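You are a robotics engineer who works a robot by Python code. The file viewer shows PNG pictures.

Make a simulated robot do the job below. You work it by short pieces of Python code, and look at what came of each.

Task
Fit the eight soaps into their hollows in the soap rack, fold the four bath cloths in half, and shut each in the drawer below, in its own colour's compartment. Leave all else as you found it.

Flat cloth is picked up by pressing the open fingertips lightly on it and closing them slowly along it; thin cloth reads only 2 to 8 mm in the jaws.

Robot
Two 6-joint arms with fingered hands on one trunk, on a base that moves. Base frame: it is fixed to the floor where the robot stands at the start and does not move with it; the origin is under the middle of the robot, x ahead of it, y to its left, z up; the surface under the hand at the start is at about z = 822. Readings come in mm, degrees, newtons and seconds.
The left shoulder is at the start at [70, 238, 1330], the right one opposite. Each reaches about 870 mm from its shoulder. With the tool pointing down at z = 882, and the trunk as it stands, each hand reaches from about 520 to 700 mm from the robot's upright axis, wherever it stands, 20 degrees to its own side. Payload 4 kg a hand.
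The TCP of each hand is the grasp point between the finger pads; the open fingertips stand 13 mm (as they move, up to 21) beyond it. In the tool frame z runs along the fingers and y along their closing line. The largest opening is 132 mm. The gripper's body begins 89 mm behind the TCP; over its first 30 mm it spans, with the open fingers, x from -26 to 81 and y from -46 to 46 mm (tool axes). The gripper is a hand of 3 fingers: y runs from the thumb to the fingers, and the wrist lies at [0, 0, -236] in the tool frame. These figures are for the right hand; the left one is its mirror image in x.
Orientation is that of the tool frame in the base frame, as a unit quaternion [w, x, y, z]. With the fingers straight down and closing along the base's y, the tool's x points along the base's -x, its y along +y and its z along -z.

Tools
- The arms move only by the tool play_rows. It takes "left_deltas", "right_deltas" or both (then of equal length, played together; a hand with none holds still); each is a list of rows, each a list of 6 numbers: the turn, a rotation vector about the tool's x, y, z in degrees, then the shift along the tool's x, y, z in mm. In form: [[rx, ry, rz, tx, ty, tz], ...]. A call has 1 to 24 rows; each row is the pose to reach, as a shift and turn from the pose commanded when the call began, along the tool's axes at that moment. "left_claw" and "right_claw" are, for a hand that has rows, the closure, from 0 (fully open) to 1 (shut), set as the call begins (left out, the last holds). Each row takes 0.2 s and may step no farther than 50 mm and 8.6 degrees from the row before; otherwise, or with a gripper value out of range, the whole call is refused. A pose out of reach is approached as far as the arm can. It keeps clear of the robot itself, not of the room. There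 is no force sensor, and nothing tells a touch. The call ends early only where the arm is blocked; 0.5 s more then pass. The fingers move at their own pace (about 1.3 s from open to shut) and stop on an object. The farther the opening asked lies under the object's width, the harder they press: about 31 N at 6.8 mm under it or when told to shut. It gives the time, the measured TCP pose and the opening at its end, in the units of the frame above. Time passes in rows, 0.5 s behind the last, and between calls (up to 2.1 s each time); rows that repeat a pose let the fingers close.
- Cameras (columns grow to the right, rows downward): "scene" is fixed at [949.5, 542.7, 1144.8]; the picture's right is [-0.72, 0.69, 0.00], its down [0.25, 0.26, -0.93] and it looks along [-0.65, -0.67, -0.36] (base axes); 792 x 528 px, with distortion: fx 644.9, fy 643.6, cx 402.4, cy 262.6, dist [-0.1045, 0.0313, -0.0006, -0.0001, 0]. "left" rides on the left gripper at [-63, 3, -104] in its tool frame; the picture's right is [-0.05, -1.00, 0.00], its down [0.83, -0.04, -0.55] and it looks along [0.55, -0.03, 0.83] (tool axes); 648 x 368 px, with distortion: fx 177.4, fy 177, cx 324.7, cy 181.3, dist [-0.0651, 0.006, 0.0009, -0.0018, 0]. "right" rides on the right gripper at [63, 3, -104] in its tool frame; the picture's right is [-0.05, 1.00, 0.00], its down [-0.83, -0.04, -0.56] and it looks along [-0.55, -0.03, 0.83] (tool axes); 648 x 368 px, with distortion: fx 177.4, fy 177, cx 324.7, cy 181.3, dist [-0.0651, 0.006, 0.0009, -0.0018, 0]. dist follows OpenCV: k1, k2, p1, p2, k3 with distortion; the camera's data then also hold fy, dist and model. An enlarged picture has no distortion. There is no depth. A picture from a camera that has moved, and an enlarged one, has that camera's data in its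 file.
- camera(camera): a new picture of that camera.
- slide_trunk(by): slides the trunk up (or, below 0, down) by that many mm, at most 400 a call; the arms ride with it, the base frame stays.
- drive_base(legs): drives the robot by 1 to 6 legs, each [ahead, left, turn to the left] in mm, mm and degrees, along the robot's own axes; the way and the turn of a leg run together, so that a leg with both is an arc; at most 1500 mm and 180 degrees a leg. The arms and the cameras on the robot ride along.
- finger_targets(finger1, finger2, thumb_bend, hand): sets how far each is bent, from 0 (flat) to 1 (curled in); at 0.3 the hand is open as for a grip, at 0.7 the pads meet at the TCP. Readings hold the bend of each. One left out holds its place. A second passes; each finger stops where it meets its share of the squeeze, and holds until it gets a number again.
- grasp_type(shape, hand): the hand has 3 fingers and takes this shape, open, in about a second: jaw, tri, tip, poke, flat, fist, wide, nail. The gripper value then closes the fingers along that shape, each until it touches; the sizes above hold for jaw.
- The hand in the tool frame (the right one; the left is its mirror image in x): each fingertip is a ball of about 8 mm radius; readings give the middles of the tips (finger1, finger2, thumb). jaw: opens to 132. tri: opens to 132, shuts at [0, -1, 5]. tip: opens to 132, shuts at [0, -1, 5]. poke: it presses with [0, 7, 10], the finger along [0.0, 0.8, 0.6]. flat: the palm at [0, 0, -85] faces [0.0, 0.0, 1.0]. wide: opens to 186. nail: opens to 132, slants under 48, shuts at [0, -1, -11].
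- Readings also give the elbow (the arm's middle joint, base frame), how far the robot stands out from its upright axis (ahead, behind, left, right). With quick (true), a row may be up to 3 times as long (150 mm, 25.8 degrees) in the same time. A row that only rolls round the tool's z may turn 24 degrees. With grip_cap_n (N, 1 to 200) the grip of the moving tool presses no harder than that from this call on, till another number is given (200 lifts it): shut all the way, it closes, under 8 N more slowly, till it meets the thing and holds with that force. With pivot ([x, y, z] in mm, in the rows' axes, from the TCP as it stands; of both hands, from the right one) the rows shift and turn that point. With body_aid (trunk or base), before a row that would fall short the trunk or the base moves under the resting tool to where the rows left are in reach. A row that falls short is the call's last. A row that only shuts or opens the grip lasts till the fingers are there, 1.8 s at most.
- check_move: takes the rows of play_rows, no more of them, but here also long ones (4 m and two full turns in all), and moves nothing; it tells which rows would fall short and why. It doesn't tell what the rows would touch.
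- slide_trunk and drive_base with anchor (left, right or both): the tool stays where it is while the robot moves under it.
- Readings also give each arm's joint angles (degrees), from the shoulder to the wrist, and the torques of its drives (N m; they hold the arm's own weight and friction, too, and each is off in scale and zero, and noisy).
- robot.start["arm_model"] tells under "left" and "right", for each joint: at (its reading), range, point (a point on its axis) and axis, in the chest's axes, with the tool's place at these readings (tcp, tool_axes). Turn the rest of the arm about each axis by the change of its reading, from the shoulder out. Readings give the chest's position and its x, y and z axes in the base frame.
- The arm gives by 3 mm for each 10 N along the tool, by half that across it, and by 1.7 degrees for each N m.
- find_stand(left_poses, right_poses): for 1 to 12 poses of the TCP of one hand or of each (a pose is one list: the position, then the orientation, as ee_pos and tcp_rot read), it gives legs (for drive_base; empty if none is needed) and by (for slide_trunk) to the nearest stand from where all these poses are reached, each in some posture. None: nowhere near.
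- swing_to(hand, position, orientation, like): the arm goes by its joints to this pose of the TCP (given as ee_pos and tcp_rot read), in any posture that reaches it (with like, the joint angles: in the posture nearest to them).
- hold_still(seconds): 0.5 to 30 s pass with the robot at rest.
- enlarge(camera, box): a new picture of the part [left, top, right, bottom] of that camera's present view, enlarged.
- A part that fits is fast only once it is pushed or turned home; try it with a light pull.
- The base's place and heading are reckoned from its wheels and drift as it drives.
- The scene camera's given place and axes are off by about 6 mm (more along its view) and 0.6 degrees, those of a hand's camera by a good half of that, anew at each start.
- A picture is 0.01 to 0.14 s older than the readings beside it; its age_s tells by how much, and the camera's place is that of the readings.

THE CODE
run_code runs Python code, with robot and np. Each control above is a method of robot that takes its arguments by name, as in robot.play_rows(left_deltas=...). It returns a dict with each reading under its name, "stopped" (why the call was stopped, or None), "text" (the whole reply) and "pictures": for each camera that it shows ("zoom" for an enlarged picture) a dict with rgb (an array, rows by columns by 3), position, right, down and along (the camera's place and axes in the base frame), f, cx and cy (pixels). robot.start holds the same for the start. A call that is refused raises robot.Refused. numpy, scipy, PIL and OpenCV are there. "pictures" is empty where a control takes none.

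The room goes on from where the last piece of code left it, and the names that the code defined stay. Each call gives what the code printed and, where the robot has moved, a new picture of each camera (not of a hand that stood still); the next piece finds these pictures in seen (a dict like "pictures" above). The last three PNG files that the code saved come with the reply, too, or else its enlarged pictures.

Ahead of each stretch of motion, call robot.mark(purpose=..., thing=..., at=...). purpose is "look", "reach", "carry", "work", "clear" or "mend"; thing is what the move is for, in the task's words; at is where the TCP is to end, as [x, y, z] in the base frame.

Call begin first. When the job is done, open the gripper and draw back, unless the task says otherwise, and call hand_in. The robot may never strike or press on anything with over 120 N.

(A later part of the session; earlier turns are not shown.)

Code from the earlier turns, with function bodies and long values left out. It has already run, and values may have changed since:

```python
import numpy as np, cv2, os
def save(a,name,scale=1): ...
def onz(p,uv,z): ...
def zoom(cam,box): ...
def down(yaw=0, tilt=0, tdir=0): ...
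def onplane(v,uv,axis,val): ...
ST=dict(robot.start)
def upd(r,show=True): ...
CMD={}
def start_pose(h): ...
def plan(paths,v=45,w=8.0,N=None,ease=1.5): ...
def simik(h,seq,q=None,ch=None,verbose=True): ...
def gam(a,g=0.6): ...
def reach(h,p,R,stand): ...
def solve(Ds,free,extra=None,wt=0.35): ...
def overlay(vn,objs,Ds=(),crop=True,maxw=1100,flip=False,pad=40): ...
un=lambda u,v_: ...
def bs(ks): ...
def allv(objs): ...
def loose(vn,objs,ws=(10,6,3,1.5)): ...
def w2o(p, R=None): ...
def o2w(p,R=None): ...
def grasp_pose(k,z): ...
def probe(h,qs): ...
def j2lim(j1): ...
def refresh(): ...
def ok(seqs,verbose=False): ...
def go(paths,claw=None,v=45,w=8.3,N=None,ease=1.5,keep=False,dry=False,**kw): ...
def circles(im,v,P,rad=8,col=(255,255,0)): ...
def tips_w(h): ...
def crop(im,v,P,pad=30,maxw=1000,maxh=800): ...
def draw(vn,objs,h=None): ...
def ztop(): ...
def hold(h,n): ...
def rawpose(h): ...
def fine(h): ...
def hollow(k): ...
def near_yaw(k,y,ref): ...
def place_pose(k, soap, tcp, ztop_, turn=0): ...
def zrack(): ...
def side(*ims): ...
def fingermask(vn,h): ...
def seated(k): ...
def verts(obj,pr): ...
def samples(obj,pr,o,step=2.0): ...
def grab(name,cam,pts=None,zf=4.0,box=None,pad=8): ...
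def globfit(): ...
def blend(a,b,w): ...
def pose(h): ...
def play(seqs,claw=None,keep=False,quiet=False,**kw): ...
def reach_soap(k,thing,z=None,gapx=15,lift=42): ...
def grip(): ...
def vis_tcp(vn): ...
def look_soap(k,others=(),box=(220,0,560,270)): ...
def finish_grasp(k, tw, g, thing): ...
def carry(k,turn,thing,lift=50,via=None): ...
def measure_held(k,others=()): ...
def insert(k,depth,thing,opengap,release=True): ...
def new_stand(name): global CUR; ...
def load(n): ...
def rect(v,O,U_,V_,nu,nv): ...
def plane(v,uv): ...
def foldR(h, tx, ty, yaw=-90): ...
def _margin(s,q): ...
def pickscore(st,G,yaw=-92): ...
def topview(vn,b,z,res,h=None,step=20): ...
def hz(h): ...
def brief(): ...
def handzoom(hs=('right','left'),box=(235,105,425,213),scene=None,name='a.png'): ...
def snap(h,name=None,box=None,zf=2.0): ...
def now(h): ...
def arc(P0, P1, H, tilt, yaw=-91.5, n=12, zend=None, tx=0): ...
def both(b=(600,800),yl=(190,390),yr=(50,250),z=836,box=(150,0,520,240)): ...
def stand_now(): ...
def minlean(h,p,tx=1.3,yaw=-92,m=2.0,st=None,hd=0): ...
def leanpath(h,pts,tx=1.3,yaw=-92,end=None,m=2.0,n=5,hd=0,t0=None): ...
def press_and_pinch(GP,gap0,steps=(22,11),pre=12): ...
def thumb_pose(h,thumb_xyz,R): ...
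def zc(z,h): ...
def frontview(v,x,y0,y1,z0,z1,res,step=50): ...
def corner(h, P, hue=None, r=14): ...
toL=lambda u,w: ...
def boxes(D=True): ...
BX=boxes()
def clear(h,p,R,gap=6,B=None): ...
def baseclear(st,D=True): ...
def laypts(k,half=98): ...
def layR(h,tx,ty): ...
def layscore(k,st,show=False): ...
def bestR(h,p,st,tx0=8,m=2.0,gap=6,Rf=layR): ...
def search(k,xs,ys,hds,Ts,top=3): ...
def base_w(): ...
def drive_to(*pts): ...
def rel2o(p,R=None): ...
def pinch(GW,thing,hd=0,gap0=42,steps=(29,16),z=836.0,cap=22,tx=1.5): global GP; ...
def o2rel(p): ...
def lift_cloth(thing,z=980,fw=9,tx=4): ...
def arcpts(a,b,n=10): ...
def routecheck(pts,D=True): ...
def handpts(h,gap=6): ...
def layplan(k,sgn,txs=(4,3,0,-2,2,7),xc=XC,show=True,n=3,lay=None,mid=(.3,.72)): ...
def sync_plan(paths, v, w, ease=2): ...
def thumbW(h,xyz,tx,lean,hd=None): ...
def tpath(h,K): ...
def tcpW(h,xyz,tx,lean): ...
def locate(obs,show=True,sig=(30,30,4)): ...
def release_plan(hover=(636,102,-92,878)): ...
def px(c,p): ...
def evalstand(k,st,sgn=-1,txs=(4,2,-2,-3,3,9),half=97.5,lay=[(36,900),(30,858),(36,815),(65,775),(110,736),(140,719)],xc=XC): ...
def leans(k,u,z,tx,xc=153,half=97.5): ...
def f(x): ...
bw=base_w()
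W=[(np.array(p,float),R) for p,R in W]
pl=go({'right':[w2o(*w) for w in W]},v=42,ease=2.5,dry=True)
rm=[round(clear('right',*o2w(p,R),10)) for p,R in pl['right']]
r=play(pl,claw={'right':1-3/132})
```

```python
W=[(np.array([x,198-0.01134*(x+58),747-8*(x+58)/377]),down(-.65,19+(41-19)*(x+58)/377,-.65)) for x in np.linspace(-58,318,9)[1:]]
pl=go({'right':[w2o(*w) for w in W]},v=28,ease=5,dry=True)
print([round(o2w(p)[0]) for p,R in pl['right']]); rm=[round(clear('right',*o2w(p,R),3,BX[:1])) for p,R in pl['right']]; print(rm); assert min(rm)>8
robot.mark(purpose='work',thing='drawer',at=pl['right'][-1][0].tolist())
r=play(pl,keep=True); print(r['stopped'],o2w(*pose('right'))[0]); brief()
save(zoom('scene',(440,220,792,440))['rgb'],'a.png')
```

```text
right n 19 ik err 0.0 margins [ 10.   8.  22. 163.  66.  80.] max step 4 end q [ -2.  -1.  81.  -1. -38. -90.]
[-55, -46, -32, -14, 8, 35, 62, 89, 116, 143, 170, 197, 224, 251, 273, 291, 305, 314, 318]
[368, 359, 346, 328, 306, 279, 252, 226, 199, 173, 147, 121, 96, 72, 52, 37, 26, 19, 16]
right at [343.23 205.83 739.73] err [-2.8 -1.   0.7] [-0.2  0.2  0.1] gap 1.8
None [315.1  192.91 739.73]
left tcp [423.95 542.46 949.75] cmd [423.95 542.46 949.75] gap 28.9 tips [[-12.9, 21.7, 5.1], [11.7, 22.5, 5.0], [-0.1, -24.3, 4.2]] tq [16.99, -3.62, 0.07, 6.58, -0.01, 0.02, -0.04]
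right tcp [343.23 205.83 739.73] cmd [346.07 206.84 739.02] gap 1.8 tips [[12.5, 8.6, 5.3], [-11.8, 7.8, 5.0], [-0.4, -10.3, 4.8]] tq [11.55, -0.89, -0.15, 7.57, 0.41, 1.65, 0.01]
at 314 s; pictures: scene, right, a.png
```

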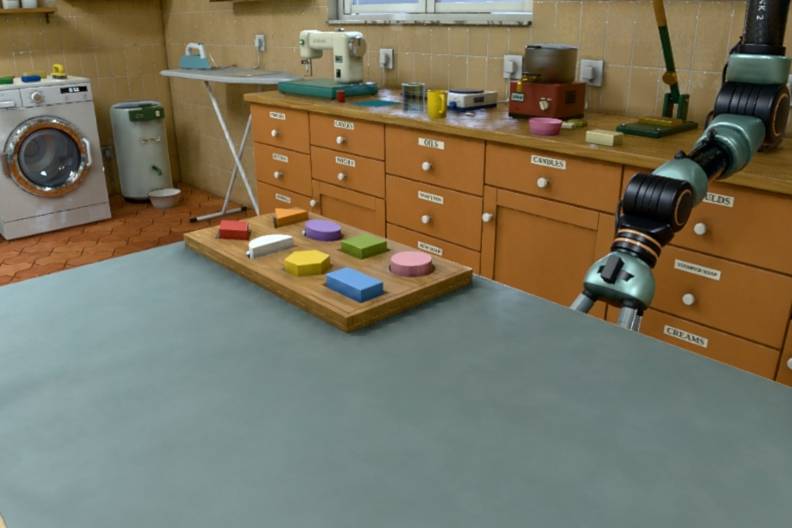

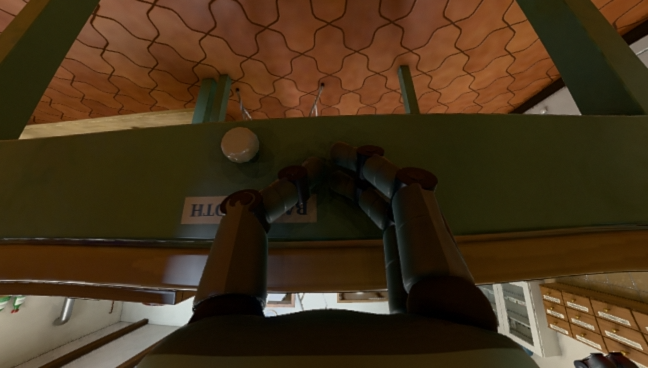

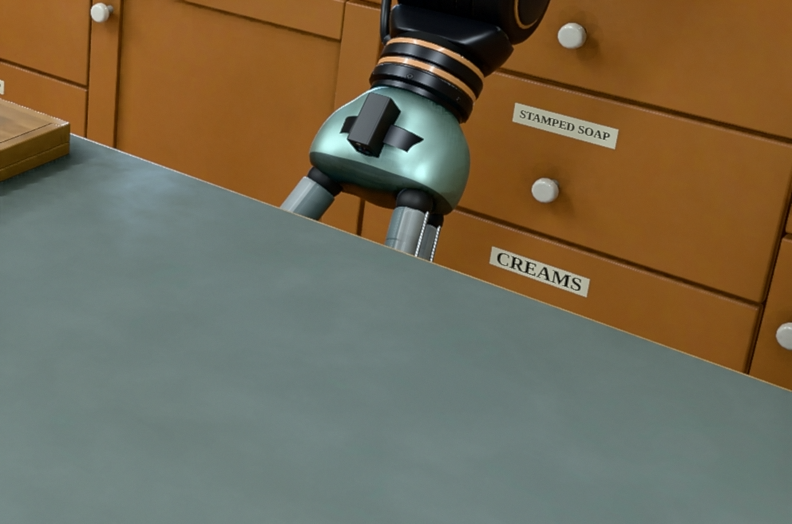

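```python
p0=o2w(*pose('right'))[0]; pc,Rc=o2w(*start_pose('right'))
q=[w2o(pc+[d,0,0],Rc) for d in (2.5,5)]
robot.mark(purpose='work',thing='drawer',at=q[-1][0].tolist())
r=play({'right':q},keep=True); print(r['stopped'],'moved',o2w(*pose('right'))[0]-p0); brief()
save(gam(zoom('right',(0,100,648,330))['rgb'],.6),'a.png')
```

```text
right at [346.4  205.86 738.73] err [-4.7 -1.3 -0.3] [-0.2  0.1  0. ] gap 1.9
None moved [ 3.16 -0.17 -1.  ]
left tcp [423.85 542.46 949.75] cmd [423.85 542.46 949.75] gap 28.9 tips [[-12.9, 21.7, 5.1], [11.7, 22.5, 5.0], [-0.1, -24.3, 4.2]] tq [16.83, -3.11, -0.13, 6.68, 0.0, -0.04, -0.09]
right tcp [346.4  205.86 738.73] cmd [351.06 207.18 739.02] gap 1.9 tips [[12.5, 8.6, 5.3], [-11.8, 7.8, 5.0], [-0.4, -10.3, 4.8]] tq [11.45, -1.46, 0.05, 6.5, 0.49, 1.49, 0.03]
at 315 s; pictures: scene, right, a.png
```

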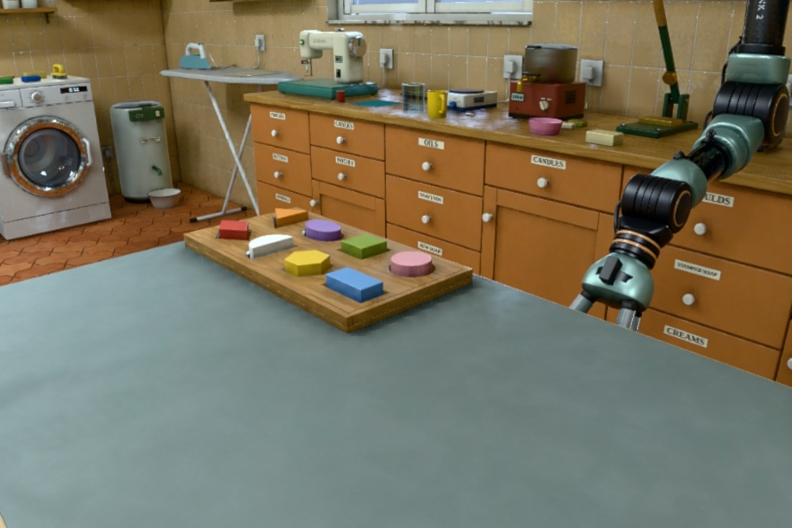

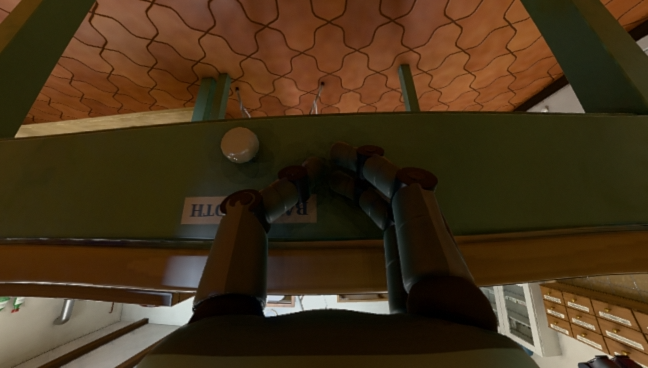

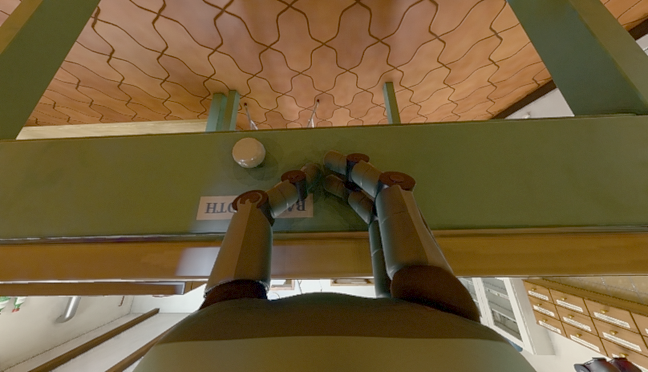

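```python
p0=o2w(*pose('right'))[0]; pc,Rc=o2w(*start_pose('right'))
q=[w2o(pc+[d,0,0],Rc) for d in (2.5,5)]
robot.mark(purpose='work',thing='drawer',at=q[-1][0].tolist())
r=play({'right':q},keep=True); print(r['stopped'],'moved',o2w(*pose('right'))[0]-p0); brief()
```

```text
right at [347.44 206.57 737.75] err [-8.6 -0.9 -1.3] [-0.3  0.5  0. ] gap 3.3
None moved [ 1.09  0.63 -0.98]
left tcp [422.77 543.22 949.85] cmd [422.77 543.22 949.85] gap 28.9 tips [[-12.9, 21.7, 5.1], [11.7, 22.5, 5.0], [-0.1, -24.3, 4.2]] tq [17.42, -2.82, -0.52, 6.04, 0.06, 0.12, -0.03]
right tcp [347.44 206.57 737.75] cmd [356.05 207.51 739.02] gap 3.3 tips [[12.5, 8.6, 5.3], [-11.8, 9.0, 3.8], [-0.4, -10.3, 4.8]] tq [16.53, -1.45, 0.18, 8.44, 0.55, 2.54, 0.0]
at 316 s; pictures: scene
```

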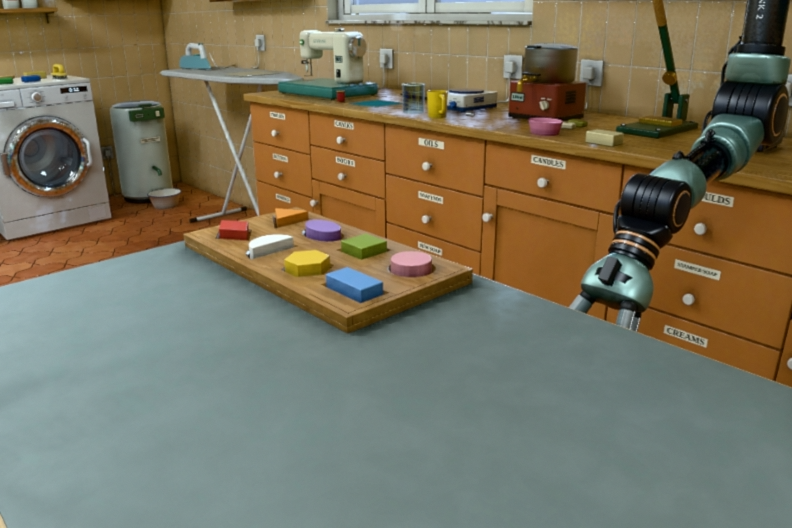

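```python
p0,R0=o2w(*start_pose('right')); pm=o2w(*pose('right'))[0]
W=[(pm+[-25,0,4],R0),(pm+[-70,0,18],down(-.65,36,-.65)),(np.array([185.,195,830]),down(-.65,22,-.65))]
pR=plan({'right':[w2o(*w) for w in W]},30,8,None,2.5)['right']; n=len(pR); k=next(i for i,(p,R) in enumerate(pR) if o2w(p)[0]<pm[0]-45)+1
pL=plan({'left':[rel2o((530,240,950),foldR('left',5,0))]},40,8,n-k,1.5)['left']
print(n,k,len(pL)); simik('right',pR); simik('left',pL); assert ok({'right':pR}) and ok({'left':pL}) and len(pL)==n-k
robot.mark(purpose='clear',thing='drawer',at=pR[-1][0].tolist())
r=play({'right':pR[:k]},keep=True); r=play({'right':pR[k:],'left':pL},claw={'right':0,'left':0}); print(r['stopped']); brief()
save(gam(zoom('right',(0,60,648,330))['rgb'],.6),'a.png'); save(zoom('scene',(170,170,490,340))['rgb'],'b.png')
```

```text
9 4 7
right n 9 ik err 0.0 margins [ 50.   9.  27. 163.  35.  81.] max step 9 end q [-16.  -2. 117.  -1. -80. -91.]
left n 7 ik err 5.2 margins [ 89.   2.  46. 154.   0. 164.] max step 9 end q [  23.    1.   98.    2. -115.    1.]
left hand would fall short: row 6, 7 (row 6: joint 5 at its end (1 is at the shoulder); short by 6.0 mm and 0.0 degrees; the last pose is in reach with the trunk moved by 50.0 mm; with body_aid the robot looks for a place from which the rows are in reach)
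left fingertips at the last pose, as now bent (base frame): [[327.0, 670.0, 946.0], [326.0, 694.0, 946.0], [281.0, 679.0, 943.0]]
Traceback (most recent call last):
  File "code166", line 5, in <module>
    print(n,k,len(pL)); simik('right',pR); simik('left',pL); assert ok({'right':pR}) and ok({'left':pL}) and len(pL)==n-k
                                                                    ^^^^^^^^^^^^^^^^^^^^^^^^^^^^^^^^^^^^^^^^^^^^^^^^^^^^^
AssertionError
at 316 s; pictures: scene
```

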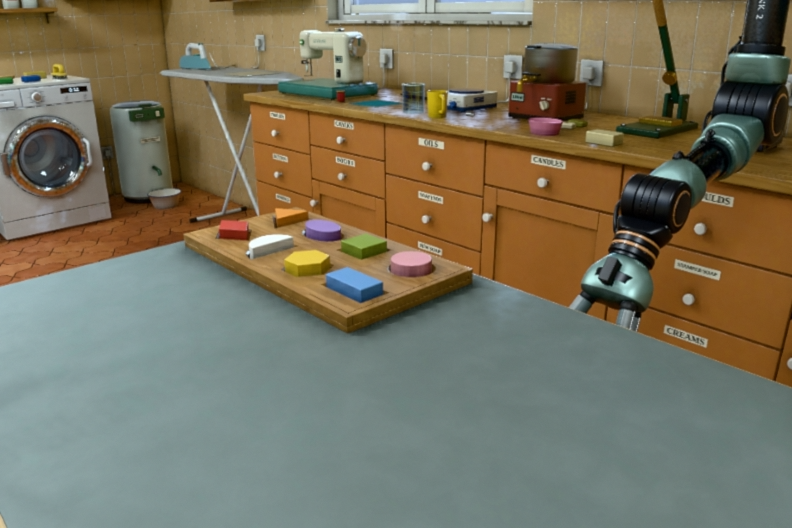

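```python
W=[(pm+[-25,0,4],R0),(pm+[-70,0,18],down(-.65,36,-.65)),(np.array([175.,195,835]),down(-.65,22,-.65))]
pR=plan({'right':[w2o(*w) for w in W]},28,8,None,2.5)['right']; n=len(pR); k=next(i for i,(p,R) in enumerate(pR) if o2w(p)[0]<pm[0]-45)+1
pL=plan({'left':[rel2o((560,220,935),foldR('left',10,0))]},45,8,n-k,1.5)['left']
print(n,k,len(pL)); simik('right',pR); simik('left',pL); assert ok({'right':pR}) and ok({'left':pL}) and len(pL)==n-k
robot.mark(purpose='clear',thing='drawer',at=pR[-1][0].tolist())
r=play({'right':pR[:k]},keep=True); r=play({'right':pR[k:],'left':pL},claw={'right':0,'left':0}); print(r['stopped']); brief()
save(gam(zoom('right',(0,60,648,330))['rgb'],.6),'a.png'); save(zoom('scene',(170,170,490,340))['rgb'],'b.png')
```

```text
10 4 6
right n 10 ik err 0.0 margins [ 48.   9.  24. 163.  35.  81.] max step 8 end q [-18.  -2. 120.  -1. -80. -91.]
left n 6 ik err 0.0 margins [ 89.   2.  50. 153.   8. 165.] max step 9 end q [  23.   -2.   94.   -2. -107.    0.]
right at [287.16 202.89 753.45] err [-1.5  0.3  1.1] [-0.3 -0.3  0. ] gap 2.6
right at [202.36 199.22 837.27] err [-0.9  0.7  2.3] [ 0.  -0.2  0. ] gap 131.9
left at [333.55 661.5  935.8 ] err [-1.4 -0.2  0.8] [-0.2 -0.   0.1] gap 131.4
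None
left tcp [333.55 661.5  935.8 ] cmd [334.25 661.61 935.4 ] gap 131.4 tips [[-11.9, 74.0, 5.1], [12.1, 72.7, 4.8], [0.1, -76.1, 4.5]] tq [12.86, -0.84, -0.59, 5.72, -0.04, 0.09, -0.04]
right tcp [202.36 199.22 837.27] cmd [202.83 198.88 836.13] gap 131.9 tips [[12.1, 73.5, 5.3], [-12.7, 74.8, 5.3], [0.2, -75.5, 4.8]] tq [2.71, -1.25, 0.05, 5.17, 0.08, 0.27, 0.03]
at 318 s; pictures: scene, right, left, a.png, b.png
```

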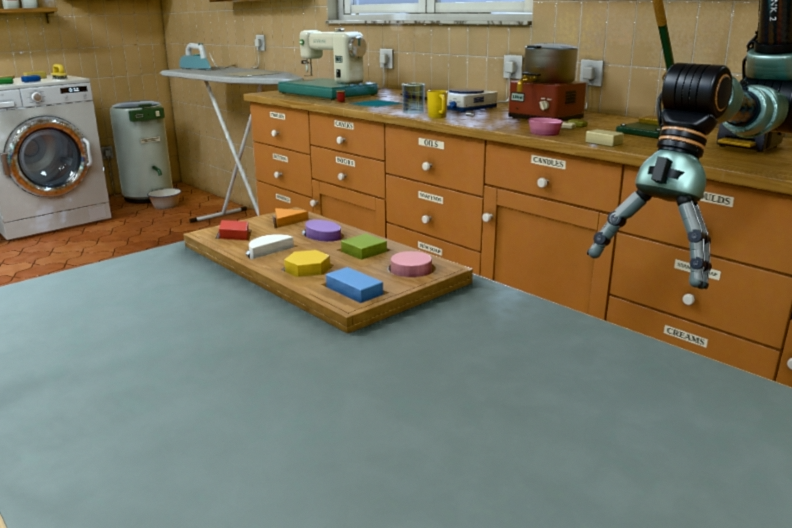

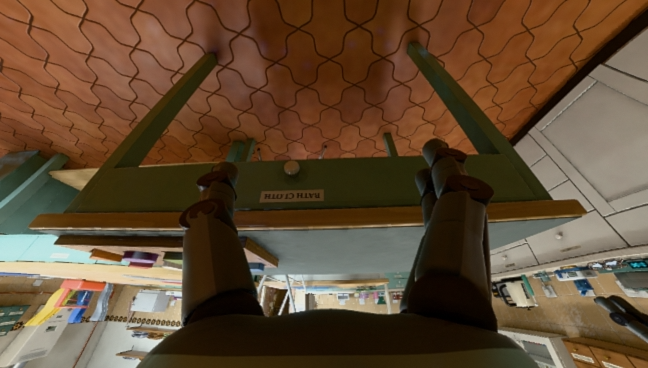

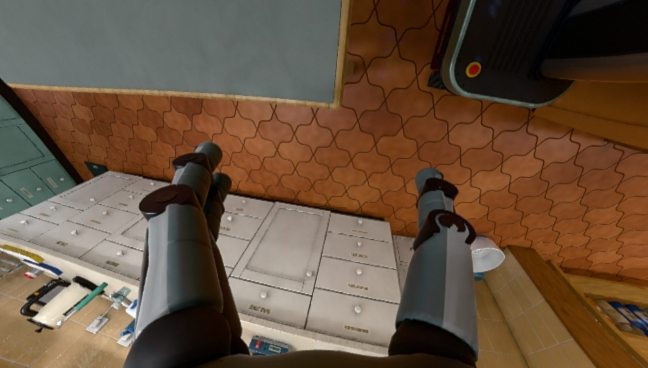

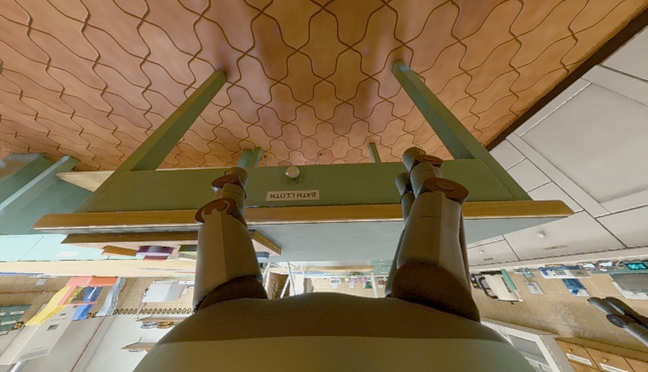

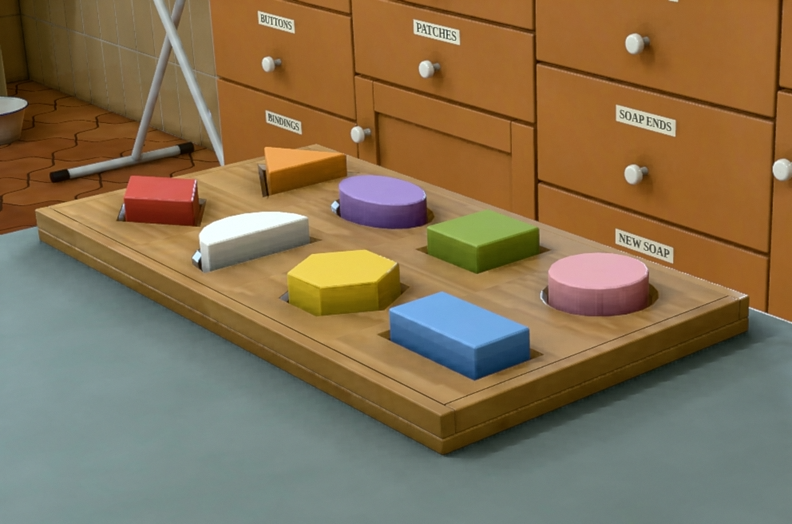

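```python
z=zoom('right',(252,140,332,210)); save(gam(z['rgb'],.6),'a.png'); cr=now('right')
print(onz(cr,[(292,167.5)],715), onplane(cr,[(292,167.5)],0,313))
print(px(cr,(311,130.3,715)),px(cr,(316,130.3,715)),px(cr,(301,130.3,715)))
a=zoom('right',(470,140,600,230)); b=zoom('right',(20,150,150,240)); save(side(gam(a['rgb'],.6),gam(b['rgb'],.6)),'b.png')
```

```text
[[317.23 127.2  715.  ]] [[313.   128.44 718.45]]
[293.   165.18] [293.59 166.98] [291.77 161.43]
at 318 s; pictures: a.png, b.png
```

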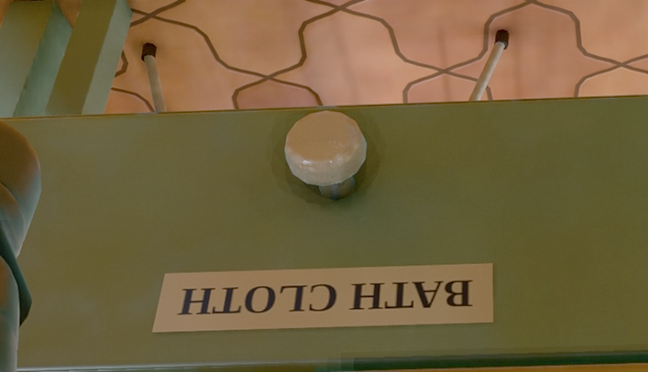

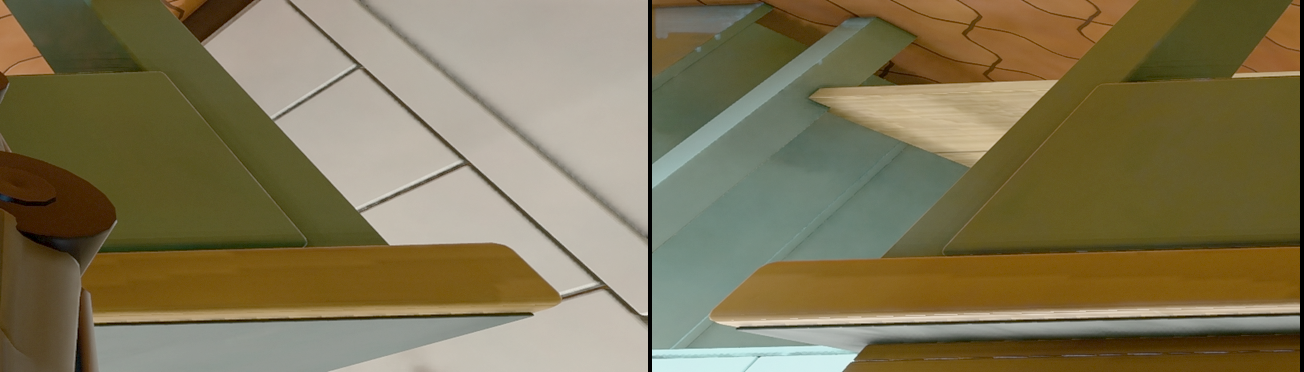

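Request:
hand_in()

```text
Handed in.
```

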